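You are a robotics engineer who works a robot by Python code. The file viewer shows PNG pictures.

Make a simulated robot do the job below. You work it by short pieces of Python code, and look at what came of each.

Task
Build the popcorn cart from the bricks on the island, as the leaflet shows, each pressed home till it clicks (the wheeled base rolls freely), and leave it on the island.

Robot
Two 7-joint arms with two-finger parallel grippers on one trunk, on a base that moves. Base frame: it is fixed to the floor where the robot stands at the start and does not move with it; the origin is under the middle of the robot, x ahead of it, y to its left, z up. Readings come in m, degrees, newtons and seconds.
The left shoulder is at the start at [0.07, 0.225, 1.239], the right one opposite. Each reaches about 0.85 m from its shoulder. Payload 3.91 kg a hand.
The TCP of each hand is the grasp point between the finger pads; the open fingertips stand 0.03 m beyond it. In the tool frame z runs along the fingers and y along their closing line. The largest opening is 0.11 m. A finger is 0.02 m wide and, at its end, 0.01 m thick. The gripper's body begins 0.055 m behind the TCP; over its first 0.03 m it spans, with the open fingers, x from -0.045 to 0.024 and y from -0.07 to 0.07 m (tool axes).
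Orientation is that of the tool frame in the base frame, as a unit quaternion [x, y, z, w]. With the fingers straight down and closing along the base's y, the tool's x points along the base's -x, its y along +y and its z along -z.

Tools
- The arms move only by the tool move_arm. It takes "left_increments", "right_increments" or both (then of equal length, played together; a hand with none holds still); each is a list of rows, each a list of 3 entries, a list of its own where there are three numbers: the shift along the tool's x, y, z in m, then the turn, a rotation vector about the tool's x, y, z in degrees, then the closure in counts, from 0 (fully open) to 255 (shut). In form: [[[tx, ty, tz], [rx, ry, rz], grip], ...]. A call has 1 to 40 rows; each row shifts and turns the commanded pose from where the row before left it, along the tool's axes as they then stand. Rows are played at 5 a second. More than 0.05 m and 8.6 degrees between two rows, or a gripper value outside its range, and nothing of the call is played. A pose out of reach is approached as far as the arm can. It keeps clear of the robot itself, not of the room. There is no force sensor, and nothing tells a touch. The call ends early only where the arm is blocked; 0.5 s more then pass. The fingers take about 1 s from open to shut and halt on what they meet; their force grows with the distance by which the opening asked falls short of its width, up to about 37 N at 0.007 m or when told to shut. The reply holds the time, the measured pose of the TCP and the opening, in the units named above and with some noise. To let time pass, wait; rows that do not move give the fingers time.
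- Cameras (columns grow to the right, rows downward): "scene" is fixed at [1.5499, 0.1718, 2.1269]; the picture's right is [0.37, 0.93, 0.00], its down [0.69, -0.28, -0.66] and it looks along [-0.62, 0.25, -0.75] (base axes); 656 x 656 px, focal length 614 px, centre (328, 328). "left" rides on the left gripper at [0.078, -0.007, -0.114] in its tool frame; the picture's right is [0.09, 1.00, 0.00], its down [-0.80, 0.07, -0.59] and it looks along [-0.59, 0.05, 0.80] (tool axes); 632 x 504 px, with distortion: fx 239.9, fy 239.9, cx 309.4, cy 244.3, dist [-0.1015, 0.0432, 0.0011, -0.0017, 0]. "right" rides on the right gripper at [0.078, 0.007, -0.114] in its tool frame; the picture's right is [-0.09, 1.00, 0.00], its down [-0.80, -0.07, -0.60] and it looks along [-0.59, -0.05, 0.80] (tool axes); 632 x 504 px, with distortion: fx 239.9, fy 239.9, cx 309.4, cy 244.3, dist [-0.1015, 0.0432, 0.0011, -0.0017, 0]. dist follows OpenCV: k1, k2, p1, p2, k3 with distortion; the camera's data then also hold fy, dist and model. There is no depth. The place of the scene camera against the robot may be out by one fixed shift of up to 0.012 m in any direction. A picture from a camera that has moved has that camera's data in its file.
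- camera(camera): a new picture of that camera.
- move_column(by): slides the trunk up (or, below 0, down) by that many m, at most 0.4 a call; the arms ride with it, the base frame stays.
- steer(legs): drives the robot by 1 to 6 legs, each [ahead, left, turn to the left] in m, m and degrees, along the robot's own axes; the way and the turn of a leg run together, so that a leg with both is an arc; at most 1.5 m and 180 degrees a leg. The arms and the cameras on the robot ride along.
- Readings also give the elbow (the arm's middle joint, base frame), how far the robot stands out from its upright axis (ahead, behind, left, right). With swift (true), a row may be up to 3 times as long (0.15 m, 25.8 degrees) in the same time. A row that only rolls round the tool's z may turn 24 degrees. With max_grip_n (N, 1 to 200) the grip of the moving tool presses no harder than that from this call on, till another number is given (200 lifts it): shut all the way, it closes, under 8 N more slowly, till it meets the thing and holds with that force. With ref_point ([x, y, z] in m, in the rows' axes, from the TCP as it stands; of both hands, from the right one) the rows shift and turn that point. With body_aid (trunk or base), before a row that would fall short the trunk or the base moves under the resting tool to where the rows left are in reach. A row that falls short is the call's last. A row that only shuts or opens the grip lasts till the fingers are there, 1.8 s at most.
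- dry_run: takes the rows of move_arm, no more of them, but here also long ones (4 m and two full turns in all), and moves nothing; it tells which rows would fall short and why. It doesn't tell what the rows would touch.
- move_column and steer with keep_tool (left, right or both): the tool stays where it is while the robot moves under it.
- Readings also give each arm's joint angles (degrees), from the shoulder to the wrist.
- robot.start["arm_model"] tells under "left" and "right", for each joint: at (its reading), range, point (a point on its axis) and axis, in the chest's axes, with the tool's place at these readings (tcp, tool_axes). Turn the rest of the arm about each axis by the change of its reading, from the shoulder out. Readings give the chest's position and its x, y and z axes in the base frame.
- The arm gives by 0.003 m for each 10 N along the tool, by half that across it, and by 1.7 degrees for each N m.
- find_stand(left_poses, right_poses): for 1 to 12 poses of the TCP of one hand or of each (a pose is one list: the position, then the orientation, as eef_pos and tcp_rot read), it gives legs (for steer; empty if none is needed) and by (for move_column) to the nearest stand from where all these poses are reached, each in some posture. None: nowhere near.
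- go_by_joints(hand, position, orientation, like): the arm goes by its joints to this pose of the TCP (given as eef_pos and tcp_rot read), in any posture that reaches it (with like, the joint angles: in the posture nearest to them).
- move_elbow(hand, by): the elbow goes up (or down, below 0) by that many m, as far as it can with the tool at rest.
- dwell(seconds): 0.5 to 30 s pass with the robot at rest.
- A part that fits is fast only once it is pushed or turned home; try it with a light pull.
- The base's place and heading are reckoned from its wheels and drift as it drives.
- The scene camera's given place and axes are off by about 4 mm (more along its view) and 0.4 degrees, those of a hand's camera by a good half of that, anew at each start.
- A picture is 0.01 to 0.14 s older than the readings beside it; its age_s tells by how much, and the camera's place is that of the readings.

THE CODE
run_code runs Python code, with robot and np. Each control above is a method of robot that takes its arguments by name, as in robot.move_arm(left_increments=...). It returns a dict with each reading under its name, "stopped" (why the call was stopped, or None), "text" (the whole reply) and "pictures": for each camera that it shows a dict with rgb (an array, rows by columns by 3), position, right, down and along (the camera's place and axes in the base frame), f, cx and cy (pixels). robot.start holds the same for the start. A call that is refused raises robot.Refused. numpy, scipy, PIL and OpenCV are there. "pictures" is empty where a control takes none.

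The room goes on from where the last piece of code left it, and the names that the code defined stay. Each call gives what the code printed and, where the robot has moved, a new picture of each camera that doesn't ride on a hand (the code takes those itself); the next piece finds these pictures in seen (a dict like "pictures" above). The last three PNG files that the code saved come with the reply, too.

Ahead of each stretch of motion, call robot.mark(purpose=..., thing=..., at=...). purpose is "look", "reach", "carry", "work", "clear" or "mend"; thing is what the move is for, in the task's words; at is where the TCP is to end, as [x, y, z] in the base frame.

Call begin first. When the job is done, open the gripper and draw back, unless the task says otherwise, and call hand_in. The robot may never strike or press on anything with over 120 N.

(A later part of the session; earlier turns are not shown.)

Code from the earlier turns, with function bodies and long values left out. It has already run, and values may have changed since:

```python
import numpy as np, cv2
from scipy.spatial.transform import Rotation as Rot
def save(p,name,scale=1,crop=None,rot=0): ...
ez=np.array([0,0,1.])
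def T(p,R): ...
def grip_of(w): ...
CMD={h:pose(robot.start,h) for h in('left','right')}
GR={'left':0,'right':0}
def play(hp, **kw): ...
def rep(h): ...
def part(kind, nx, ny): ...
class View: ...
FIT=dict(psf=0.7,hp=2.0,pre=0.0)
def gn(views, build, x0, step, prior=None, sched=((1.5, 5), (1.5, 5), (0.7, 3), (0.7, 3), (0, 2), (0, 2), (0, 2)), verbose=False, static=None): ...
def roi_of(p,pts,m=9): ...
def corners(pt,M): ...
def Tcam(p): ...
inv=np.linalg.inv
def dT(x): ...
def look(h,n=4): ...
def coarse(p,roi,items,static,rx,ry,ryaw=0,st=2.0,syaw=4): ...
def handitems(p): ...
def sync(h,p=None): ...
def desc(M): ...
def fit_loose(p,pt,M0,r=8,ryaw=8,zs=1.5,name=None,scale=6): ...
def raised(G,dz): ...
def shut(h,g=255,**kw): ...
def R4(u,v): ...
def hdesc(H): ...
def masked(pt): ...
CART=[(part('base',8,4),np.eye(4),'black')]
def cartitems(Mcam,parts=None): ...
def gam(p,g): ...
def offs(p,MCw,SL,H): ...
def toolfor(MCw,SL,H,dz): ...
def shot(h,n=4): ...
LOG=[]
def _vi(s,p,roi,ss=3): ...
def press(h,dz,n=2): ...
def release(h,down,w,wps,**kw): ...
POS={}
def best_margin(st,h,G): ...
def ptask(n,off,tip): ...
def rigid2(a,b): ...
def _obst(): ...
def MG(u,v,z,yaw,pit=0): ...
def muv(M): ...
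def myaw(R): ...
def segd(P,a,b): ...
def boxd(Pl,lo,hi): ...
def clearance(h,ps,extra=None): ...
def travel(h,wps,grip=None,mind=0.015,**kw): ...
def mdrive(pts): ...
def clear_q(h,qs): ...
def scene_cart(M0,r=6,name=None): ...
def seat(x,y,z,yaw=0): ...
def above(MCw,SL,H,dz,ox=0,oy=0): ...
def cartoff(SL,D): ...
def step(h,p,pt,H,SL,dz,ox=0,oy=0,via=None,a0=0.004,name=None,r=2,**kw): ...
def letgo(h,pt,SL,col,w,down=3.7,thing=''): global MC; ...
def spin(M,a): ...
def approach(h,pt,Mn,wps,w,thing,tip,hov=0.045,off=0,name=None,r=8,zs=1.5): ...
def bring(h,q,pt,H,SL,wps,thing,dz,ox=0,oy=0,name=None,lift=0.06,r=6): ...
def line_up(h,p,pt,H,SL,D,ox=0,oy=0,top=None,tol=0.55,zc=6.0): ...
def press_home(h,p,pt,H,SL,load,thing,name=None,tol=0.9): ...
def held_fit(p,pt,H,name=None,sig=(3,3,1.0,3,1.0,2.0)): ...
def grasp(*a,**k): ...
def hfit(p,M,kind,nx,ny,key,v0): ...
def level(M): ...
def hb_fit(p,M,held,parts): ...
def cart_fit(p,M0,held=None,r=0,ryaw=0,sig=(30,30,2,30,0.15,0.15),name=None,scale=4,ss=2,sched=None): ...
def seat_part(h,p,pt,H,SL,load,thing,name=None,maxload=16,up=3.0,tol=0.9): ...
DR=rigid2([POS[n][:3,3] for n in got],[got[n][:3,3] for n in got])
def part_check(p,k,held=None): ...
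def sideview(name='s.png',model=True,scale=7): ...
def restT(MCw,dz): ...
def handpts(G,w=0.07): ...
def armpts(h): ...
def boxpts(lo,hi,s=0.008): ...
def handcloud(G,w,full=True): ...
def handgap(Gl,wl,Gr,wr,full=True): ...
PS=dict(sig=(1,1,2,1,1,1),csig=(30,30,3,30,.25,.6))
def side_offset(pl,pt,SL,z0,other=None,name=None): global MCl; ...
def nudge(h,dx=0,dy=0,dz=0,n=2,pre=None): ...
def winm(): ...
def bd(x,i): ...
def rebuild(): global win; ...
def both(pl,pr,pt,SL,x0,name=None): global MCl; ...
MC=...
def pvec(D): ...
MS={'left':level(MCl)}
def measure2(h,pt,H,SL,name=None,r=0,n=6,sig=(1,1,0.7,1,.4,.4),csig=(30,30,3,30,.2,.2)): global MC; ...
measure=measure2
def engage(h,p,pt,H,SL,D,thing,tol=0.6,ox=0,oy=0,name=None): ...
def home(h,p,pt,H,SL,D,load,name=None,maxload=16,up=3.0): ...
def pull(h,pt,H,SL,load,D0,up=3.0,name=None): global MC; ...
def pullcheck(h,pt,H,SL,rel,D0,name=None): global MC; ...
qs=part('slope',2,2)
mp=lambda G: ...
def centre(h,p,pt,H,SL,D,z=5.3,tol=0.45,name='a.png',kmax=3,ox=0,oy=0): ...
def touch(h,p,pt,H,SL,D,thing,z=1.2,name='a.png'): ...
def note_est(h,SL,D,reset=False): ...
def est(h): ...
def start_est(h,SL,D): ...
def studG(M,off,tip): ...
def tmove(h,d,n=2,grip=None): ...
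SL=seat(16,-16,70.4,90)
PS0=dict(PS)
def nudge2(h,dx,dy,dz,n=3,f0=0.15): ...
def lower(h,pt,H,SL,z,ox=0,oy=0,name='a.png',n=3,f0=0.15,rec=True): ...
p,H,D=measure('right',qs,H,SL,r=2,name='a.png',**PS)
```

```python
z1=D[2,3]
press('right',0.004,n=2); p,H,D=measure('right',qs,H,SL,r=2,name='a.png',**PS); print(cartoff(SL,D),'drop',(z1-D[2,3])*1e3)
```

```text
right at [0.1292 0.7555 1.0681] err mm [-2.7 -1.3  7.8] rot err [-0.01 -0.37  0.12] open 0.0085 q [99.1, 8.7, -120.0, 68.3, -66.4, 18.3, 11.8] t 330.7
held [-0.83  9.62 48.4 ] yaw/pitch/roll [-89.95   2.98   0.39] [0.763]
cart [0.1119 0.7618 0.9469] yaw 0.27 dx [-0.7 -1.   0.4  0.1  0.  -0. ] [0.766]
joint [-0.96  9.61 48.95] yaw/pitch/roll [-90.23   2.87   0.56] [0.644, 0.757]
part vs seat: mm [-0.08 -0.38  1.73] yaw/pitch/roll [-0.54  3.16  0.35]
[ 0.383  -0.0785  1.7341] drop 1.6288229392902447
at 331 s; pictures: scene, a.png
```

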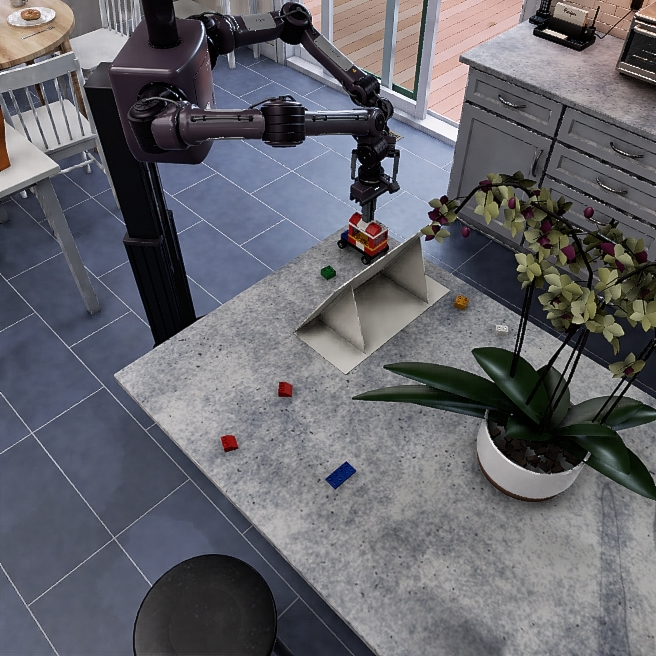

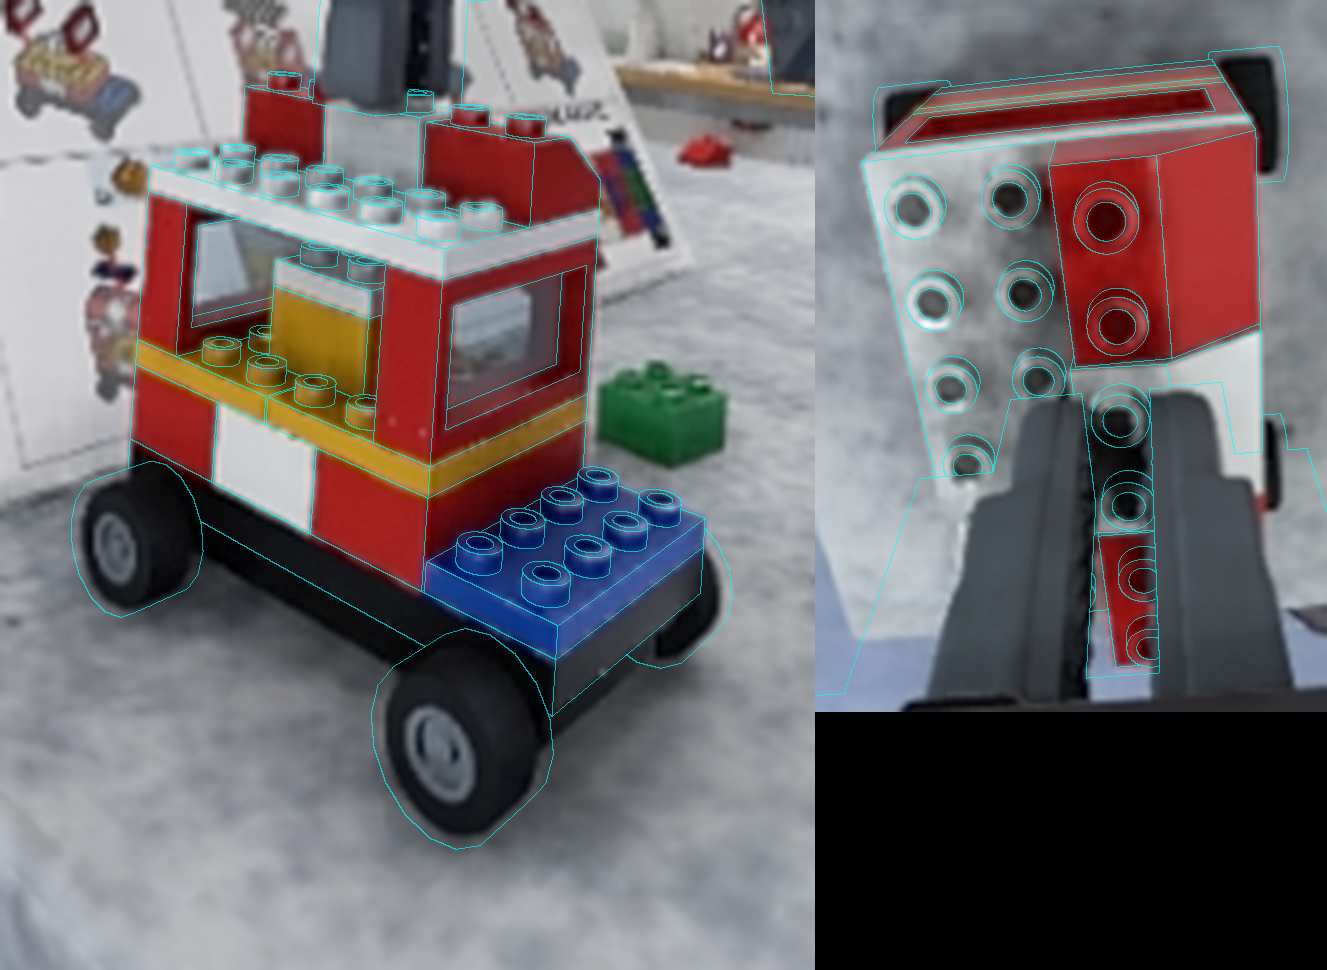

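```python
press('right',0.0035,n=2); p,H,D=measure('right',qs,H,SL,r=2,name='a.png',**PS); print(cartoff(SL,D),'drop',(z1-D[2,3])*1e3)
```

```text
right at [0.1296 0.7548 1.068 ] err mm [-2.1 -1.8 11.2] rot err [ 0.08 -0.24  0.12] open 0.0085 q [98.9, 8.6, -120.1, 68.1, -66.3, 18.2, 11.7] t 331.4
held [-0.7   9.37 47.78] yaw/pitch/roll [-89.79   2.69   0.45] [0.743]
cart [0.1122 0.7616 0.9476] yaw 0.20 dx [ 0.4 -0.2  0.5 -0.   0.1  0.1] [0.775]
joint [-1.4   9.33 48.88] yaw/pitch/roll [-89.8    1.93   1.55] [0.641, 0.757]
part vs seat: mm [-0.16  0.08  0.95] yaw/pitch/roll [-0.15  2.04  1.01]
[-0.0831 -0.1633  0.9454] drop 2.4175520171219738
at 331 s; pictures: scene, a.png
```

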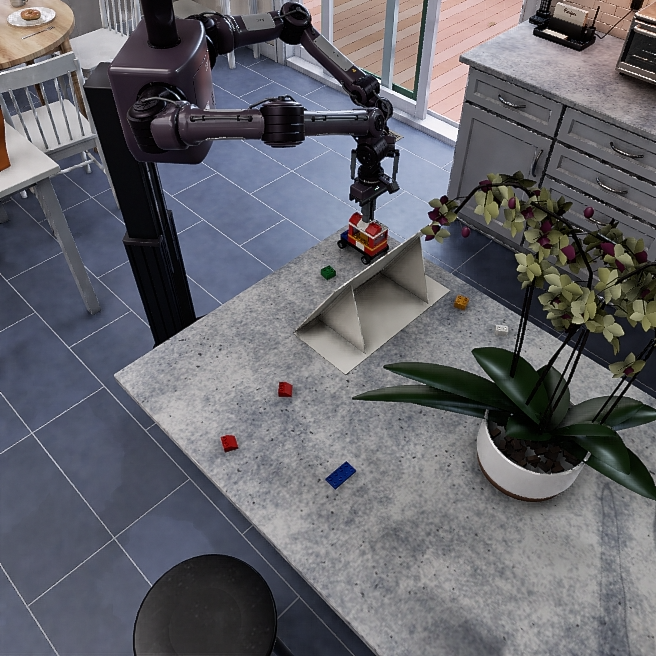

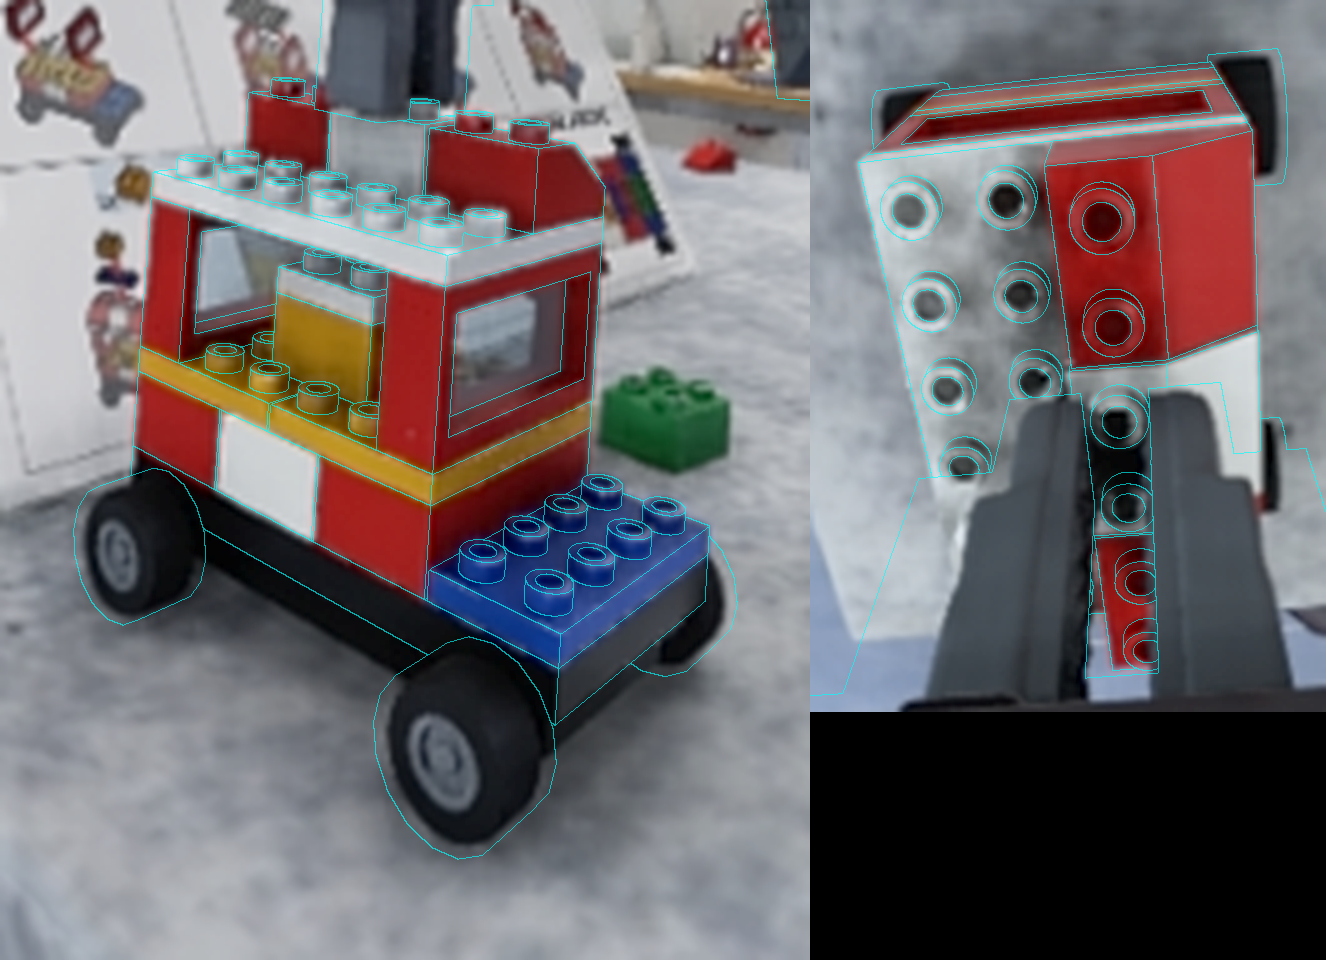

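```python
def lean(h,deg,dz,dy=0,n=2,about=(0,0,0.03)):
    P=CMD[h].copy(); c=(P@np.r_[about,1])[:3]; ax=MC[:3,0]; ps=[]
    for i in range(n):
        f=(i+1)/n; R=Rot.from_rotvec(ax*np.radians(deg)*f).as_matrix()
        ps.append(T(c+R@(P[:3,3]-c)+f*1e-3*(ez*dz+MC[:3,1]*dy),R@P[:3,:3]))
    play({h:(ps,[GR[h]]*n)}); rep(h)
lean('right',1.2,-3.0,dy=-0.3)
p,H,D=measure('right',qs,H,SL,r=2,name='a.png',**PS); print(cartoff(SL,D))
```

```text
right at [0.1298 0.755  1.0655] err mm [-2.3 -0.8 11.7] rot err [ 0.1  -0.48  0.23] open 0.0086 q [98.8, 9.8, -119.6, 69.4, -65.3, 17.1, 12.0] t 332.2
held [-1.43  9.55 48.08] yaw/pitch/roll [-89.87   2.65   0.88] [0.727]
cart [0.1122 0.762  0.9465] yaw 0.17 dx [ 0.1  0.7 -1.4 -0.1 -0.1  0.4] [0.77]
joint [-1.31  9.58 48.53] yaw/pitch/roll [-89.93   2.69   0.39] [0.633, 0.764]
part vs seat: mm [-0.13 -0.04  0.21] yaw/pitch/roll [-0.25  1.77 -0.14]
[ 0.0375 -0.1326  0.2074]
at 332 s; pictures: scene, a.png
```

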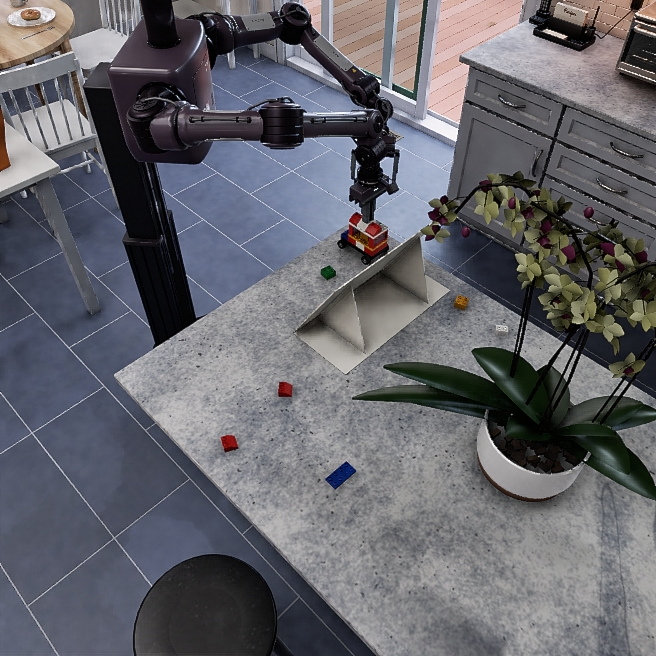

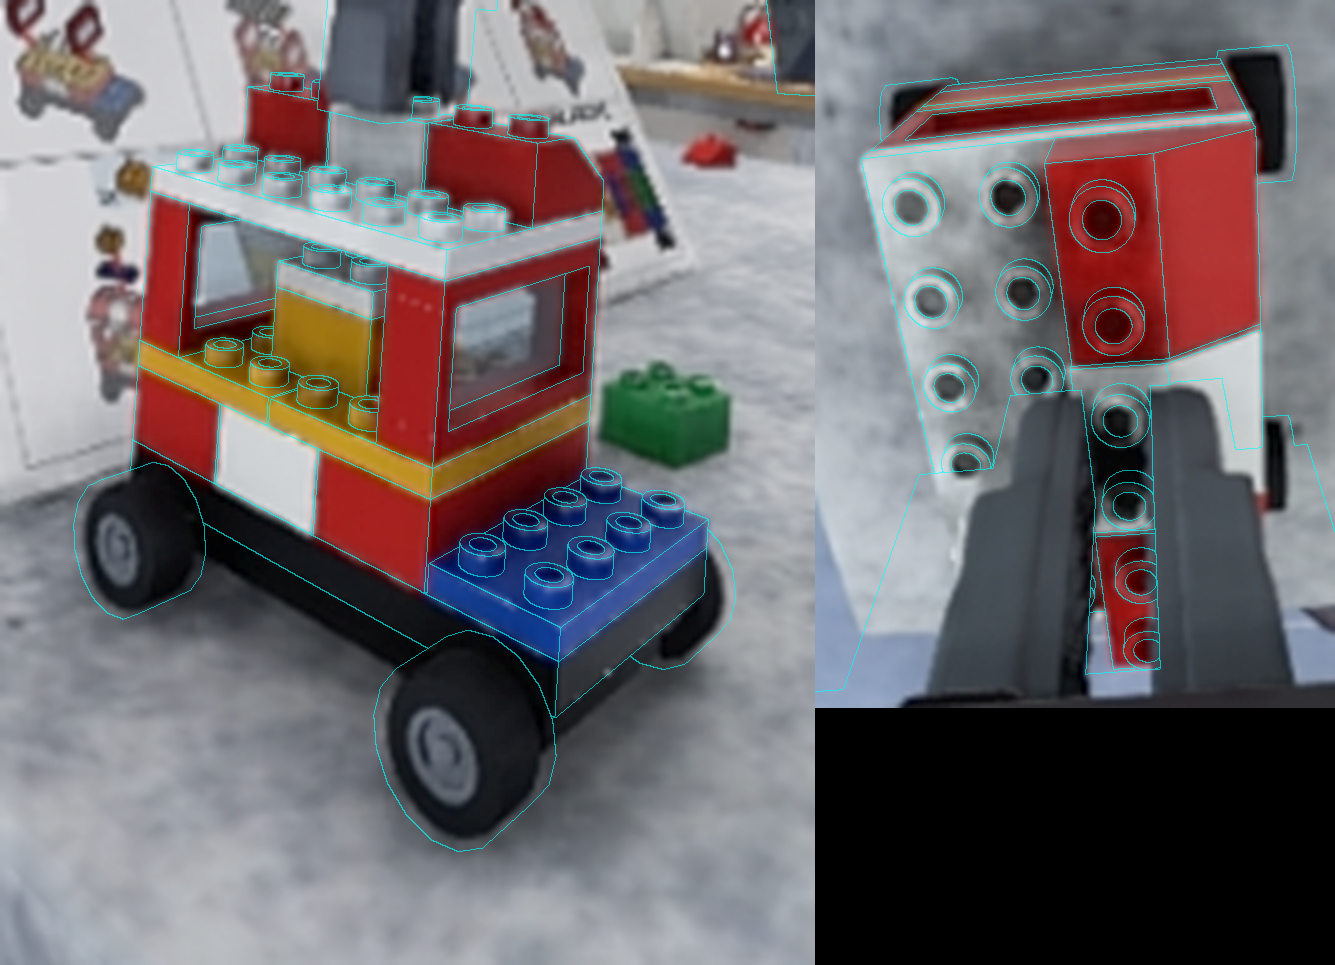

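```python
rel=inv(LOG[-1]['p']['tool'])@MC
MS['left']=raised(MS['left'],0.003)
lean('right',-1.2,15.0,dy=0.0,n=4)
ok,p,H,D=pullcheck('right',qs,H,SL,rel,D,'a.png'); MS['left']=raised(MS['left'],-0.003)
print(ok,cartoff(SL,D),MC[2,3])
```

```text
right at [0.1298 0.755  1.0681] err mm [-2.1 -1.4 -0.7] rot err [ 0.1  -0.35  0.23] open 0.0085 q [99.2, 9.6, -119.6, 69.7, -66.5, 17.5, 12.1] t 333.5
held [-0.53  9.09 46.7 ] yaw/pitch/roll [-90.3    1.85   0.23] [0.734]
cart [0.1124 0.7601 0.9491] yaw 0.47 dx [ 0.2  0.2  0.3  0.1 -1.1  0.2] [0.748]
joint [-0.99  9.12 47.57] yaw/pitch/roll [-90.34   1.78   0.97] [0.64, 0.762]
part vs seat: mm [ 0.01 -0.16  0.5 ] yaw/pitch/roll [-0.65  1.33  0.33]
HOLDS
True [0.1565 0.0138 0.5034] 0.9495947307416641
at 333 s; pictures: scene, a.png
```

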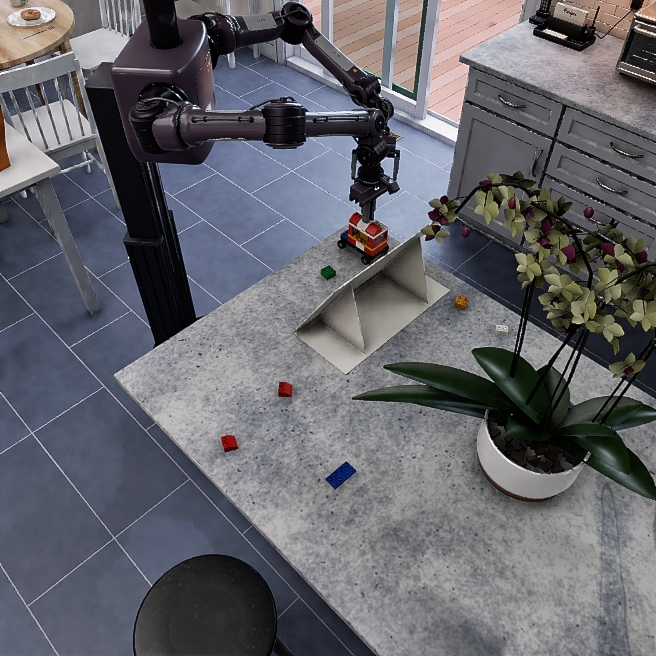

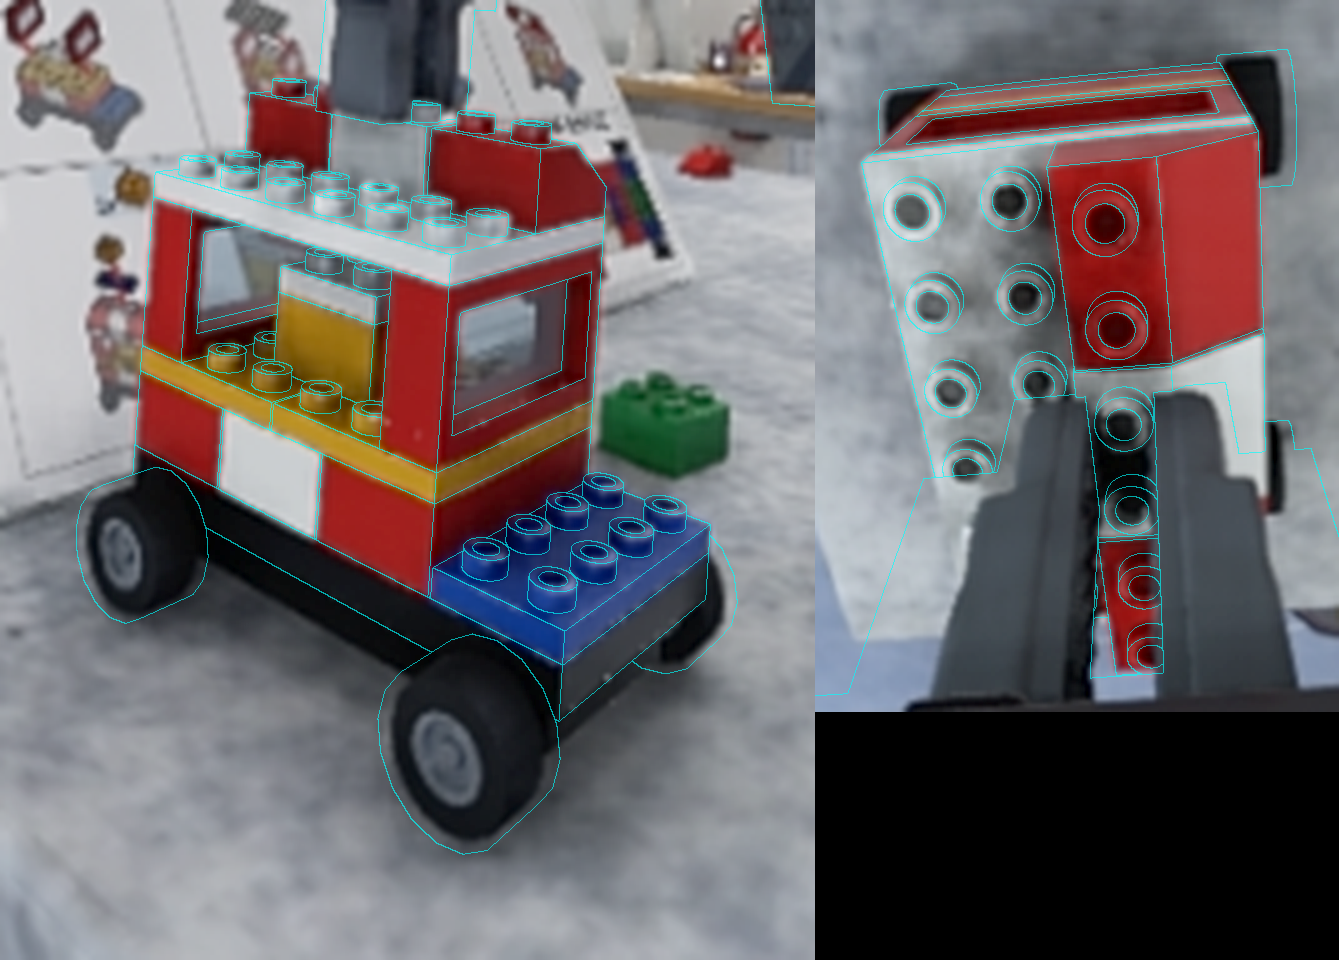

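```python
def green_fit(ps):
    Mg=fit_loose(ps,part('brick',2,2),DR@POS['green'],r=14,ryaw=0,zs=0.01); return Mg
def side_rel(ps,Ms,CARTx):
    import io,contextlib
    with contextlib.redirect_stdout(io.StringIO()):
        Mg=green_fit(ps)
    Cs=inv(Tcam(ps)); roi=np.array(roi_of(ps,np.concatenate([corners(a,Ms@m) for a,m,_ in CARTx]),10)); roi[3]=min(roi[3],275)
    FIT['gam']=1.0; Ss=handitems(ps); s,x0=coarse(ps,roi,lambda x:cartitems(Cs@level(Ms)@dT(x),CARTx),Ss,4,4); M1=level(Ms)@dT(x0)
    x,sg,info=gn([View(ps,roi,ss=3)],lambda x,i:cartitems(Cs@M1@dT(x),CARTx),np.zeros(6),[.3,.3,.4,.3,.4,.3],prior=([0]*6,[30,30,30,30,3,3]),static=lambda i:Ss,sched=((1.5,5),(0.7,3),(0.7,3),(0,2),(0,2)))
    FIT['gam']=1.4; M2=M1@dT(x); return M2,Mg
def patchshift(a,b,box):
    x0,y0,x1,y1=box; A=cv2.cvtColor(a['rgb'][y0:y1,x0:x1].astype(np.float32),cv2.COLOR_RGB2GRAY); B=cv2.cvtColor(b['rgb'].astype(np.float32),cv2.COLOR_RGB2GRAY)
    w=np.array([[1,0,x0],[0,1,y0]],np.float32); cc,w=cv2.findTransformECC(A,B,w,cv2.MOTION_TRANSLATION,(3,100,1e-6),None,3); return np.round(w[:,2]-[x0,y0],2)
ps0=LOG[-7]['ps']; Ms=MS['left']
def boxat(X,r): 
    b=roi_of(ps0,np.array([X]),r); return [int(v) for v in b]
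B={'green':boxat((DR@POS['green'])[:3,3]+[0,0,0.01],14),'frontwheel':boxat((Ms@[-0.049,0.045,-0.01,1])[:3],14),'rearwheel':boxat((Ms@[0.049,0.045,-0.01,1])[:3],12),'blue':boxat((Ms@[-0.05,-0.01,0.006,1])[:3],14),'wall':boxat((Ms@[0.016,0.032,0.02,1])[:3],16)}
for k in range(-8,0):
    g=patchshift(ps0,LOG[k]['ps'],B['green']); print(k,round(LOG[k]['D'][2,3]*1e3,1),{n:(patchshift(ps0,LOG[k]['ps'],b)-g).round(1).tolist() for n,b in B.items() if n!='green'},g)
```

```text
-8 16.4 {'frontwheel': [-0.1, -0.0], 'rearwheel': [-0.0, 0.0], 'blue': [0.1, -0.1], 'wall': [-0.0, 0.1]} [-0.01  0.01]
-7 5.2 {'frontwheel': [-0.0, 0.0], 'rearwheel': [0.0, 0.0], 'blue': [0.1, -0.1], 'wall': [0.0, 0.0]} [-0.01 -0.  ]
-6 4.0 {'frontwheel': [-0.6, -0.6], 'rearwheel': [-0.2, -0.1], 'blue': [-0.4, -0.4], 'wall': [-0.4, -0.3]} [ 0.02 -0.01]
-5 3.4 {'frontwheel': [-0.3, -0.5], 'rearwheel': [-0.1, -0.1], 'blue': [-0.2, -0.3], 'wall': [-0.2, -0.3]} [ 0.33 -0.05]
-4 1.7 {'frontwheel': [-0.3, -0.7], 'rearwheel': [-0.1, -0.2], 'blue': [-0.3, -0.5], 'wall': [-0.2, -0.4]} [ 0.39 -0.2 ]
-3 0.9 {'frontwheel': [-0.4, -1.2], 'rearwheel': [-0.1, -0.3], 'blue': [-0.5, -0.8], 'wall': [-0.3, -0.7]} [ 0.75 -0.35]
-2 0.2 {'frontwheel': [-0.1, -0.9], 'rearwheel': [0.1, -0.1], 'blue': [-0.2, -0.6], 'wall': [-0.1, -0.4]} [ 0.7  -0.37]
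-1 0.5 {'frontwheel': [-1.2, 0.5], 'rearwheel': [-0.8, 0.6], 'blue': [-0.6, 0.4], 'wall': [-0.9, 0.6]} [-0.14 -0.28]
at 333 s; pictures: none, as the robot has not moved
```

```python
rel=inv(LOG[-1]['p']['tool'])@MC
MS['left']=raised(MS['left'],0.002)
press('right',-0.002,n=2)
ok,p,H,D=pullcheck('right',qs,H,SL,rel,D,'a.png'); MS['left']=raised(MS['left'],-0.002)
k=-1; g=patchshift(ps0,LOG[k]['ps'],B['green']); print(ok,cartoff(SL,D),{n:(patchshift(ps0,LOG[k]['ps'],b)-g).round(1).tolist() for n,b in B.items() if n!='green'},g)
```

```text
right at [0.1298 0.7544 1.07  ] err mm [-1.8 -1.9 -0.8] rot err [ 0.1  -0.35  0.23] open 0.0085 q [99.5, 9.6, -119.4, 69.8, -66.7, 17.7, 12.1] t 334.1
held [-0.42  9.   46.44] yaw/pitch/roll [-90.42   1.65   0.25] [0.734]
cart [0.1125 0.7606 0.9513] yaw 0.22 dx [ 0.   0.1 -0.2 -0.  -0.5  0.3] [0.768]
joint [-1.02  9.17 48.43] yaw/pitch/roll [-90.41   2.     0.14] [0.649, 0.772]
part vs seat: mm [-0.19 -0.27  0.34] yaw/pitch/roll [-0.61  1.89 -0.26]
HOLDS
True [ 0.2696 -0.1859  0.339 ] {'frontwheel': [-1.0, 4.1], 'rearwheel': [-0.9, 2.6], 'blue': [-0.4, 3.4], 'wall': [-0.8, 3.5]} [-0.09 -0.25]
at 334 s; pictures: scene, a.png
```

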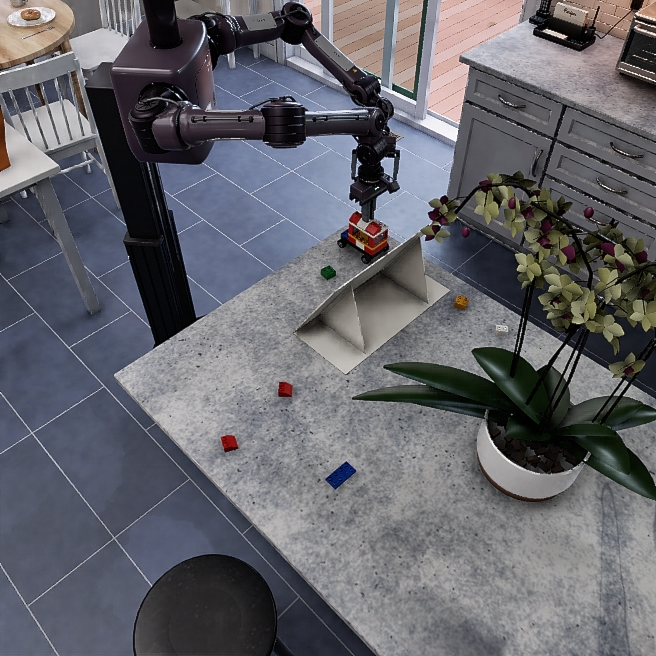

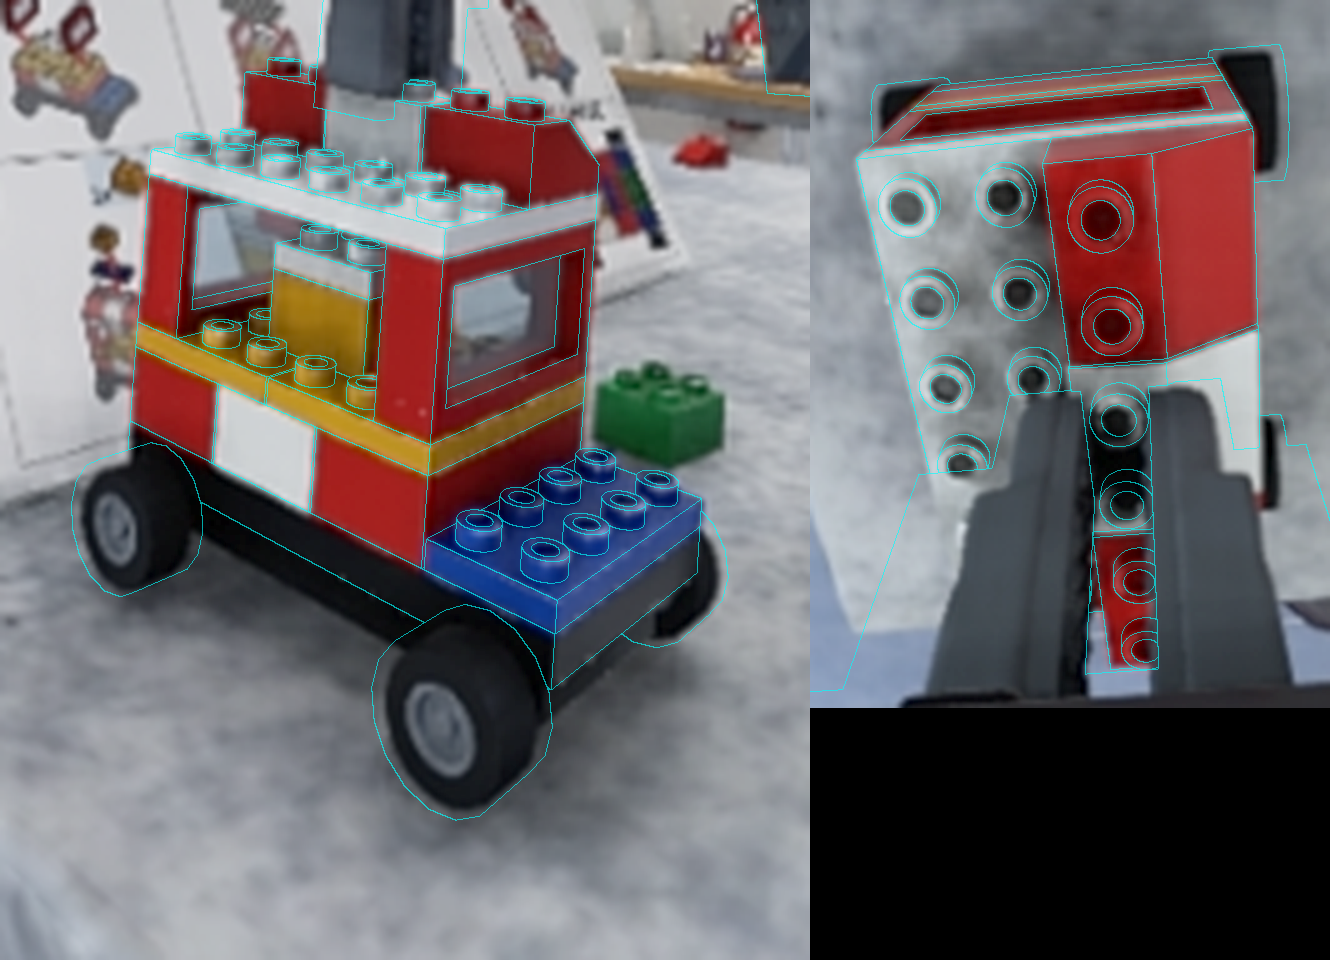

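```python
PS.update(PS0)
p=letgo('right',qs,SL,'white',0.054,down=2.9,thing='white slope')
p=look('right',10); save(p,'b.png',7,(220,110,400,280))
try: print(part_check(p,len(CART)-1))
except Exception as e: print(e)
```

```text
cart [0.1125 0.7609 0.9474] yaw 0.13 dx [-0.1 -0.2  0.7  0.  -0.   0.1] [0.696]
part 14 white height over its seat 0.68 +- 0.10 [0.696]
None
at 336 s; pictures: scene, b.png
```

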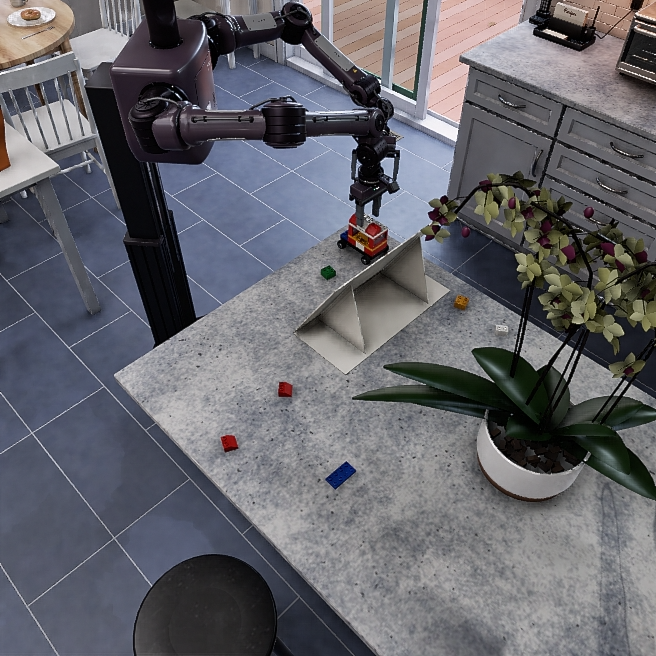

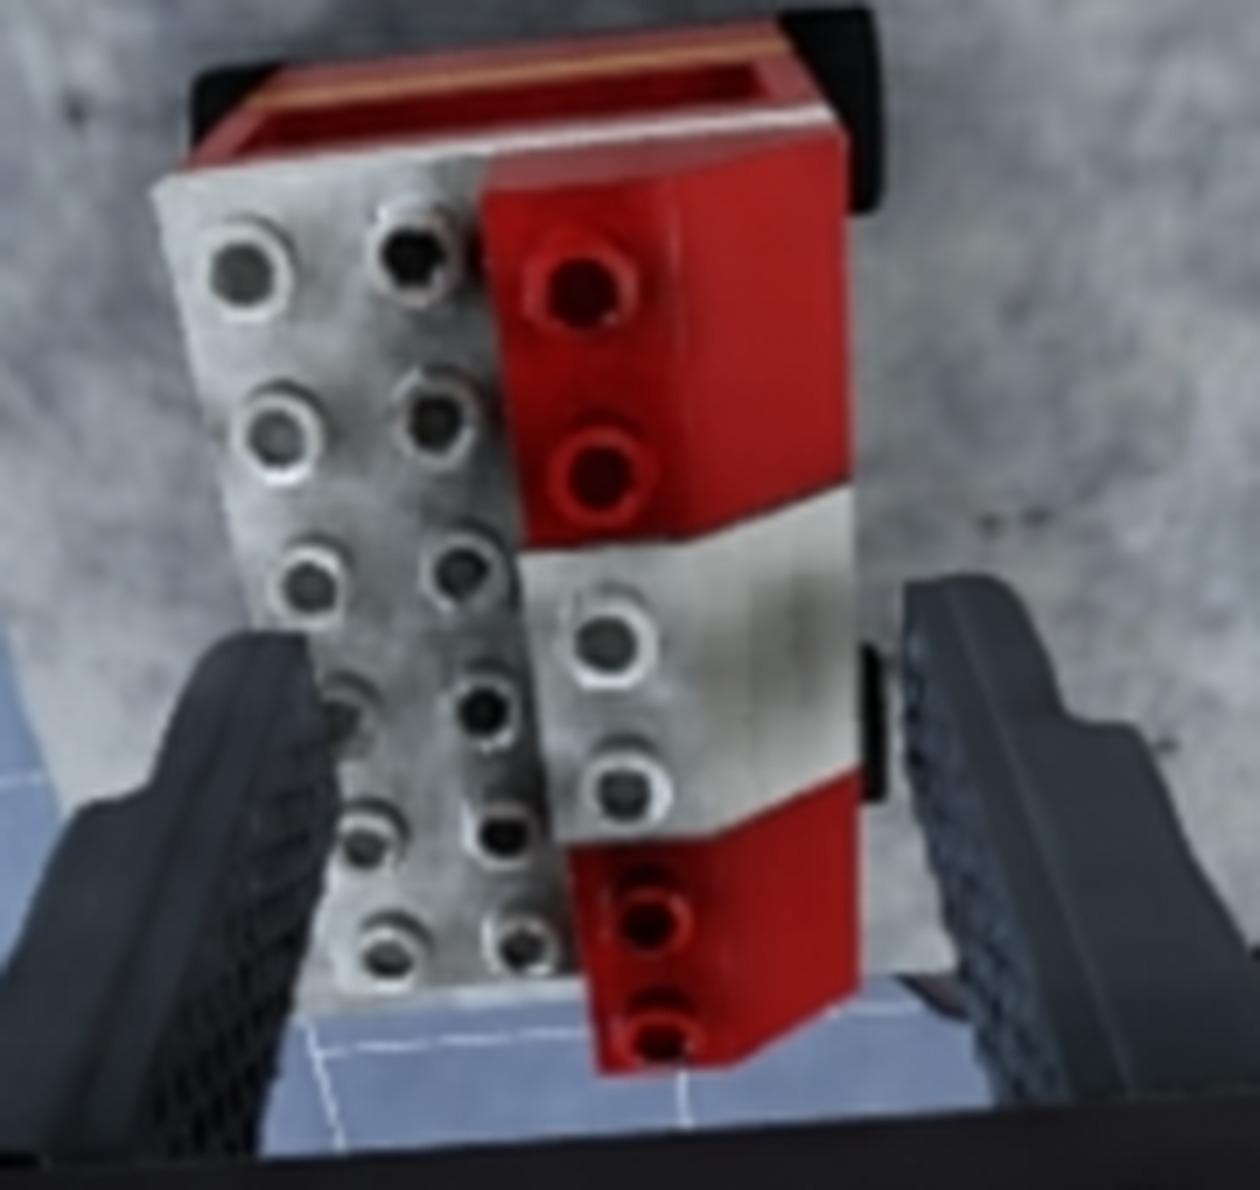

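```python
def part_pose(p,k,held=None,sig=(1,1,1,1,4,4),csig=(30,30,3,30,.3,.3)):
    # free 6-dof of one seated part against the rest of the cart, own camera only
    Cp=inv(Tcam(p)); St=handitems(p); FIT['gam']=1.0
    roi=np.array(roi_of(p,np.concatenate([corners(a,MC@m) for a,m,_ in CART]))); roi[3]=min(roi[3],275)
    def bd(x,i):
        L=[(a,m@dT(x[6:]) if j==k%len(CART) else m,c) for j,(a,m,c) in enumerate(CART)]; return cartitems(Cp@level(MC)@dT(x[:6]),L)
    x,sg,info=gn([View(p,roi,ss=2)],bd,np.zeros(12),[.2,.2,.3,.2,.4,.3]+[.15,.15,.3,.3,.5,.5],prior=([0]*12,list(csig)+list(sig)),static=lambda i:St,sched=((1.5,5),(0.7,3),(0.7,3),(0,2),(0,2),(0,2))); FIT['gam']=1.4
    print('part',k,CART[k][2],'xyz',np.round(x[6:9],2),'angles',np.round(x[9:],2),'sg',np.round(sg[6:],2),info); return x[6:]
for k in (-3,-2,-1): part_pose(p,k)
MC=cart_fit(p,MC,r=0,sig=(30,30,3,30,.3,.3)); Hn=inv(p['tool'])@MC@SL; print(hdesc(Hn))
```

```text
part -3 red xyz [-0.13  0.1  -0.48] angles [-0.03  0.13 -0.16] sg [0.1  0.07 0.25 0.23 0.28 0.35] [0.691]
part -2 red xyz [-0.25  0.02 -0.52] angles [-0.11 -0.72  0.11] sg [0.09 0.14 0.18 0.19 0.31 0.3 ] [0.694]
part -1 white xyz [-0.06  0.17  1.3 ] angles [0.16 1.44 2.58] sg [0.06 0.1  0.19 0.13 0.16 0.19] [0.746]
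cart [0.1124 0.7608 0.9474] yaw 0.15 dx [-0.2 -0.1  0.   0.  -0.1  0.1] [0.701]
[-1.15  8.92 50.39] yaw/pitch/roll [-89.81  -0.33   0.48]
at 336 s; pictures: none, as the robot has not moved
```

```python
robot.mark(purpose='mend',thing='white slope',at=(CMD['right']@T([-0.00115,-0.0035,0],np.eye(3)))[:3,3].tolist())
P=CMD['right'].copy(); ps=[P@T([-0.0006,-0.0018,-0.002],np.eye(3)),P@T([-0.00115,-0.0035,-0.002],np.eye(3))]
play({'right':(ps+[ps[-1].copy()],[GR['right'],grip_of(0.035),grip_of(0.020)])}); rep('right')
p=look('right',10); MC=cart_fit(p,MC,r=2,sig=(30,30,3,30,.3,.3)); Hn=inv(p['tool'])@MC@SL; print(hdesc(Hn),p['open']); save(p,'b.png',7,(220,110,400,280))
```

```text
right at [0.1299 0.7598 1.0696] err mm [ 0.6  2.4 -0.5] rot err [-0.04  0.46  0.12] open 0.0195 q [99.2, 8.7, -119.4, 68.4, -66.9, 18.4, 11.7] t 337.0
cart [0.1134 0.7619 0.9465] yaw 0.30 dx [ 1.1  1.1 -0.9  0.1 -0.  -0. ] [0.718]
[-0.03 13.54 52.74] yaw/pitch/roll [-89.67  -0.03   0.1 ] 0.0195
at 337 s; pictures: scene, b.png
```

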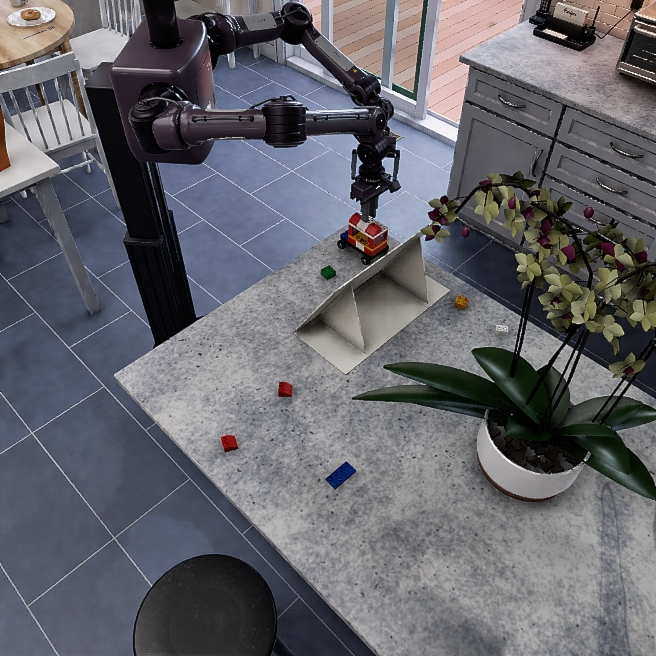

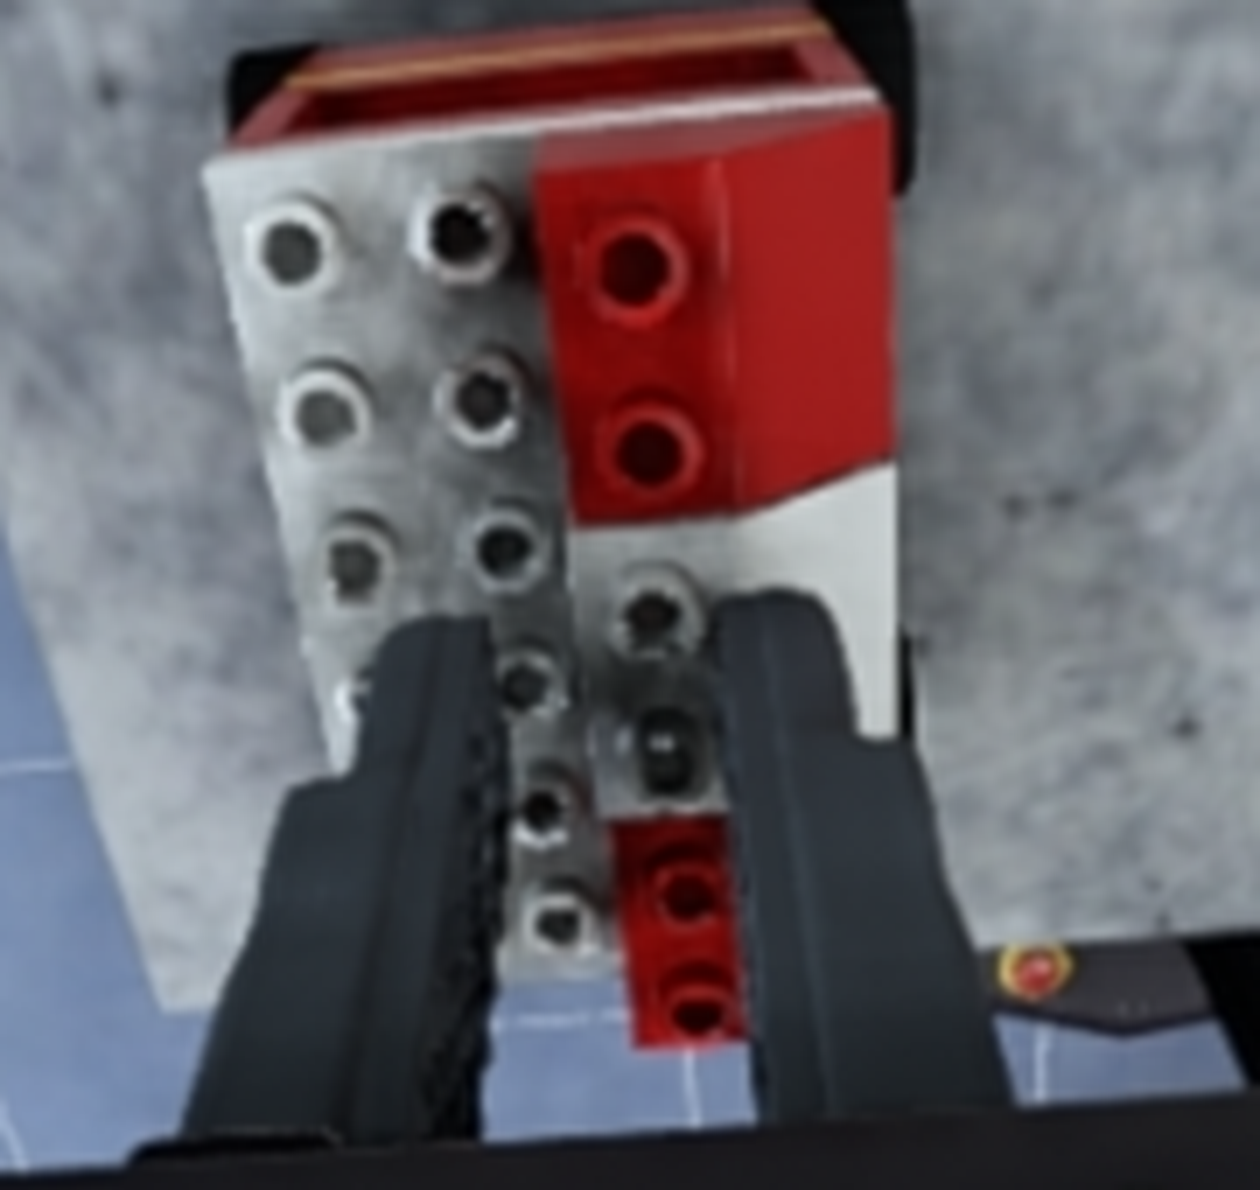

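```python
robot.mark(purpose='work',thing='white slope',at=raised(CMD['right'],-0.004)[:3,3].tolist())
nudge2('right',0,-0.9,-15.5,n=5,f0=0.15); rep('right')
p=look('right',10); MC=cart_fit(p,MC,r=2,sig=(30,30,3,30,.3,.6)); Hn=inv(p['tool'])@MC@SL; print(hdesc(Hn),p['open']); save(p,'b.png',7,(220,110,400,280)); part_pose(p,-1)
```

```text
right at [0.1294 0.7573 1.0658] err mm [ 0.8  0.7 11.2] rot err [ 0.03  0.12 -0.1 ] open 0.0204 q [98.2, 8.0, -119.9, 66.8, -66.6, 18.4, 11.1] t 338.3
cart [0.1138 0.7607 0.9479] yaw 0.29 dx [ 0.4 -1.1  1.4 -0.  -0.1  0. ] [0.71]
[ 0.78 11.85 47.57] yaw/pitch/roll [-89.57  -0.24   0.3 ] 0.0204
part -1 white xyz [-0.04 -0.27  0.65] angles [ 0.15  0.53 -0.07] sg [0.07 0.11 0.19 0.13 0.23 0.21] [0.709]
at 338 s; pictures: scene, b.png
```

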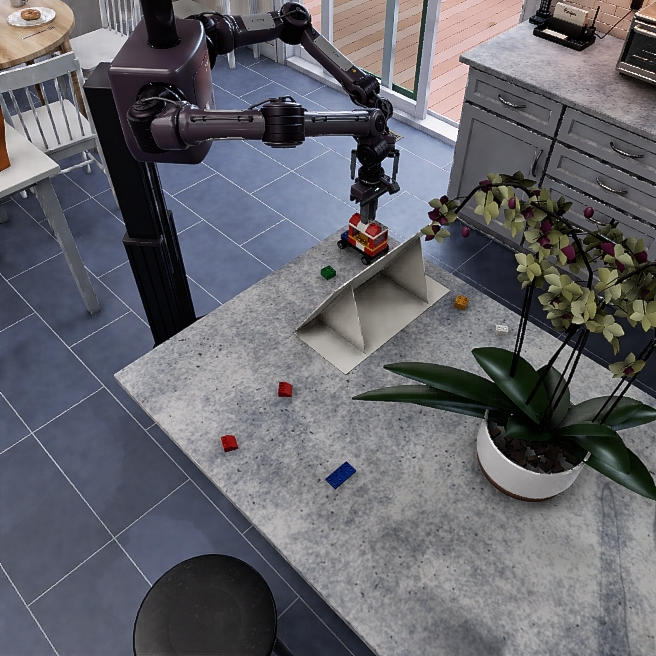

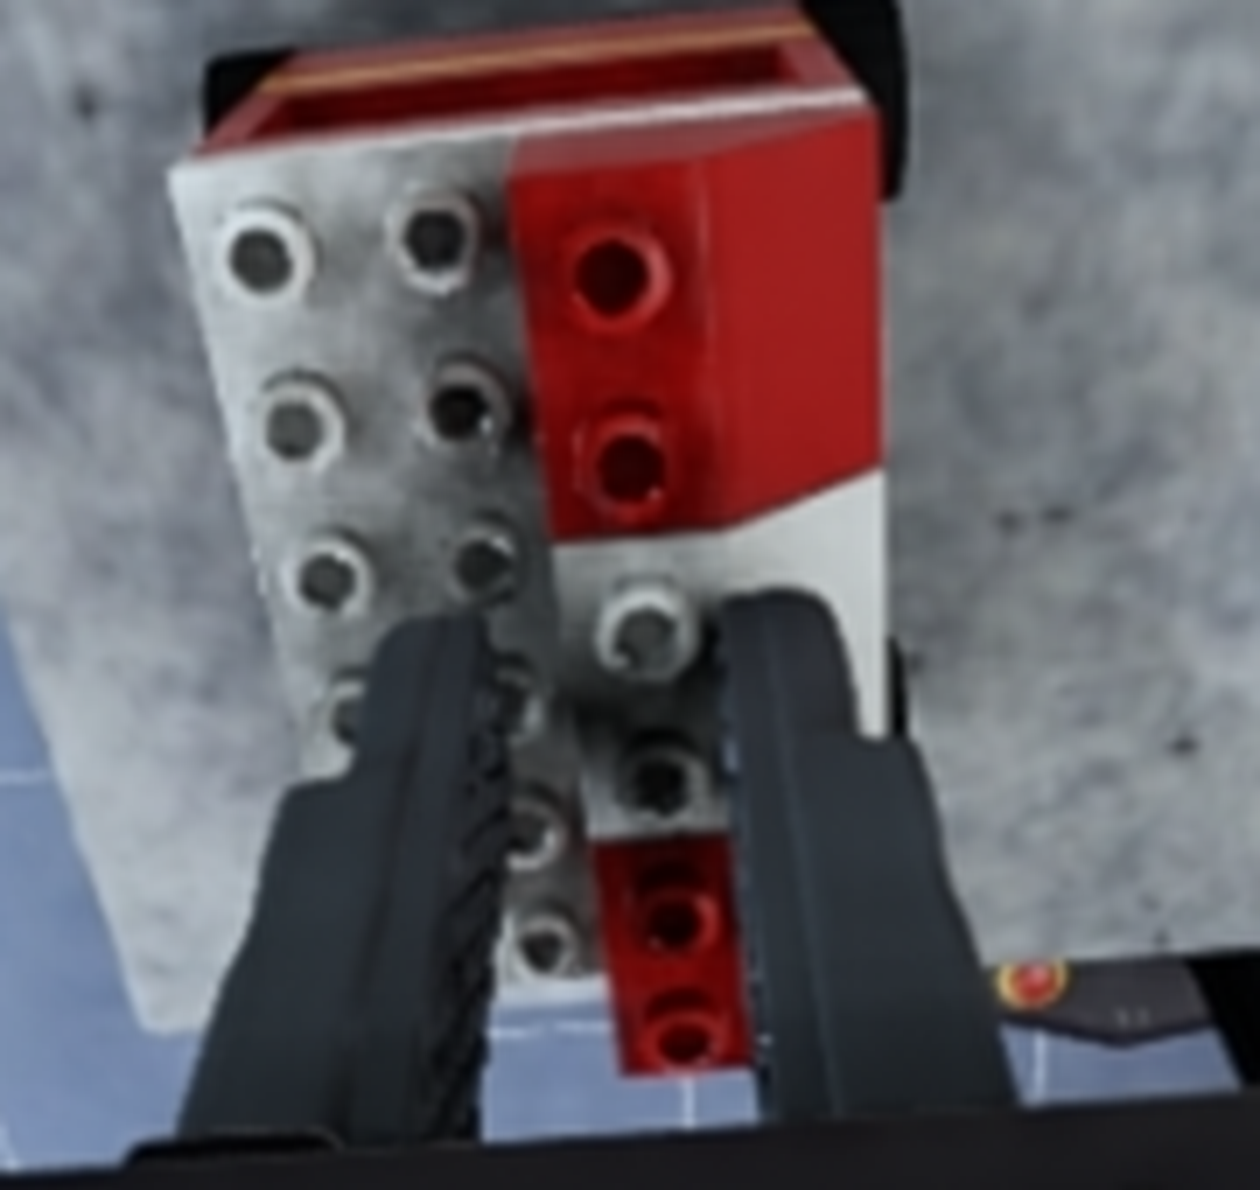

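```python
robot.mark(purpose='clear',thing='white slope',at=raised(CMD['right'],0.03)[:3,3].tolist())
P=CMD['right'].copy(); ps=[raised(P,z) for z in (0.006,0.014,0.022,0.030)]
play({'right':(ps,[GR['right'],GR['right'],GR['right'],grip_of(0.04)])}); rep('right')
p=look('right',12); MC=cart_fit(p,MC,r=3,sig=(30,30,3,30,.3,.3)); save(p,'b.png',7,(220,100,400,270))
for k in (-3,-2,-1): part_pose(p,k)
sync('right',p); sideview('s.png')
```

```text
right at [0.1282 0.758  1.0846] err mm [-0.6  0.9  0. ] rot err [ 0.03  0.12 -0.1 ] open 0.0397 q [101.4, 8.9, -119.8, 70.0, -67.3, 19.6, 12.6] t 339.8
cart [0.114  0.7605 0.9481] yaw 0.16 dx [ 0.1 -0.2  0.2 -0.1  0.2  0.1] [0.781]
part -3 red xyz [ 0.12  0.3  -0.14] angles [-0.19  0.43 -0.74] sg [0.12 0.14 0.31 0.23 0.37 0.37] [0.774]
part -2 red xyz [ 0.   -0.24 -0.31] angles [-0.66 -1.42  0.22] sg [0.24 0.3  0.38 0.34 0.65 0.76] [0.773]
part -1 white xyz [-0.21 -0.4   0.46] angles [-0.41 -0.65  0.83] sg [0.06 0.12 0.22 0.14 0.21 0.2 ] [0.777]
at 340 s; pictures: scene, b.png, s.png
```

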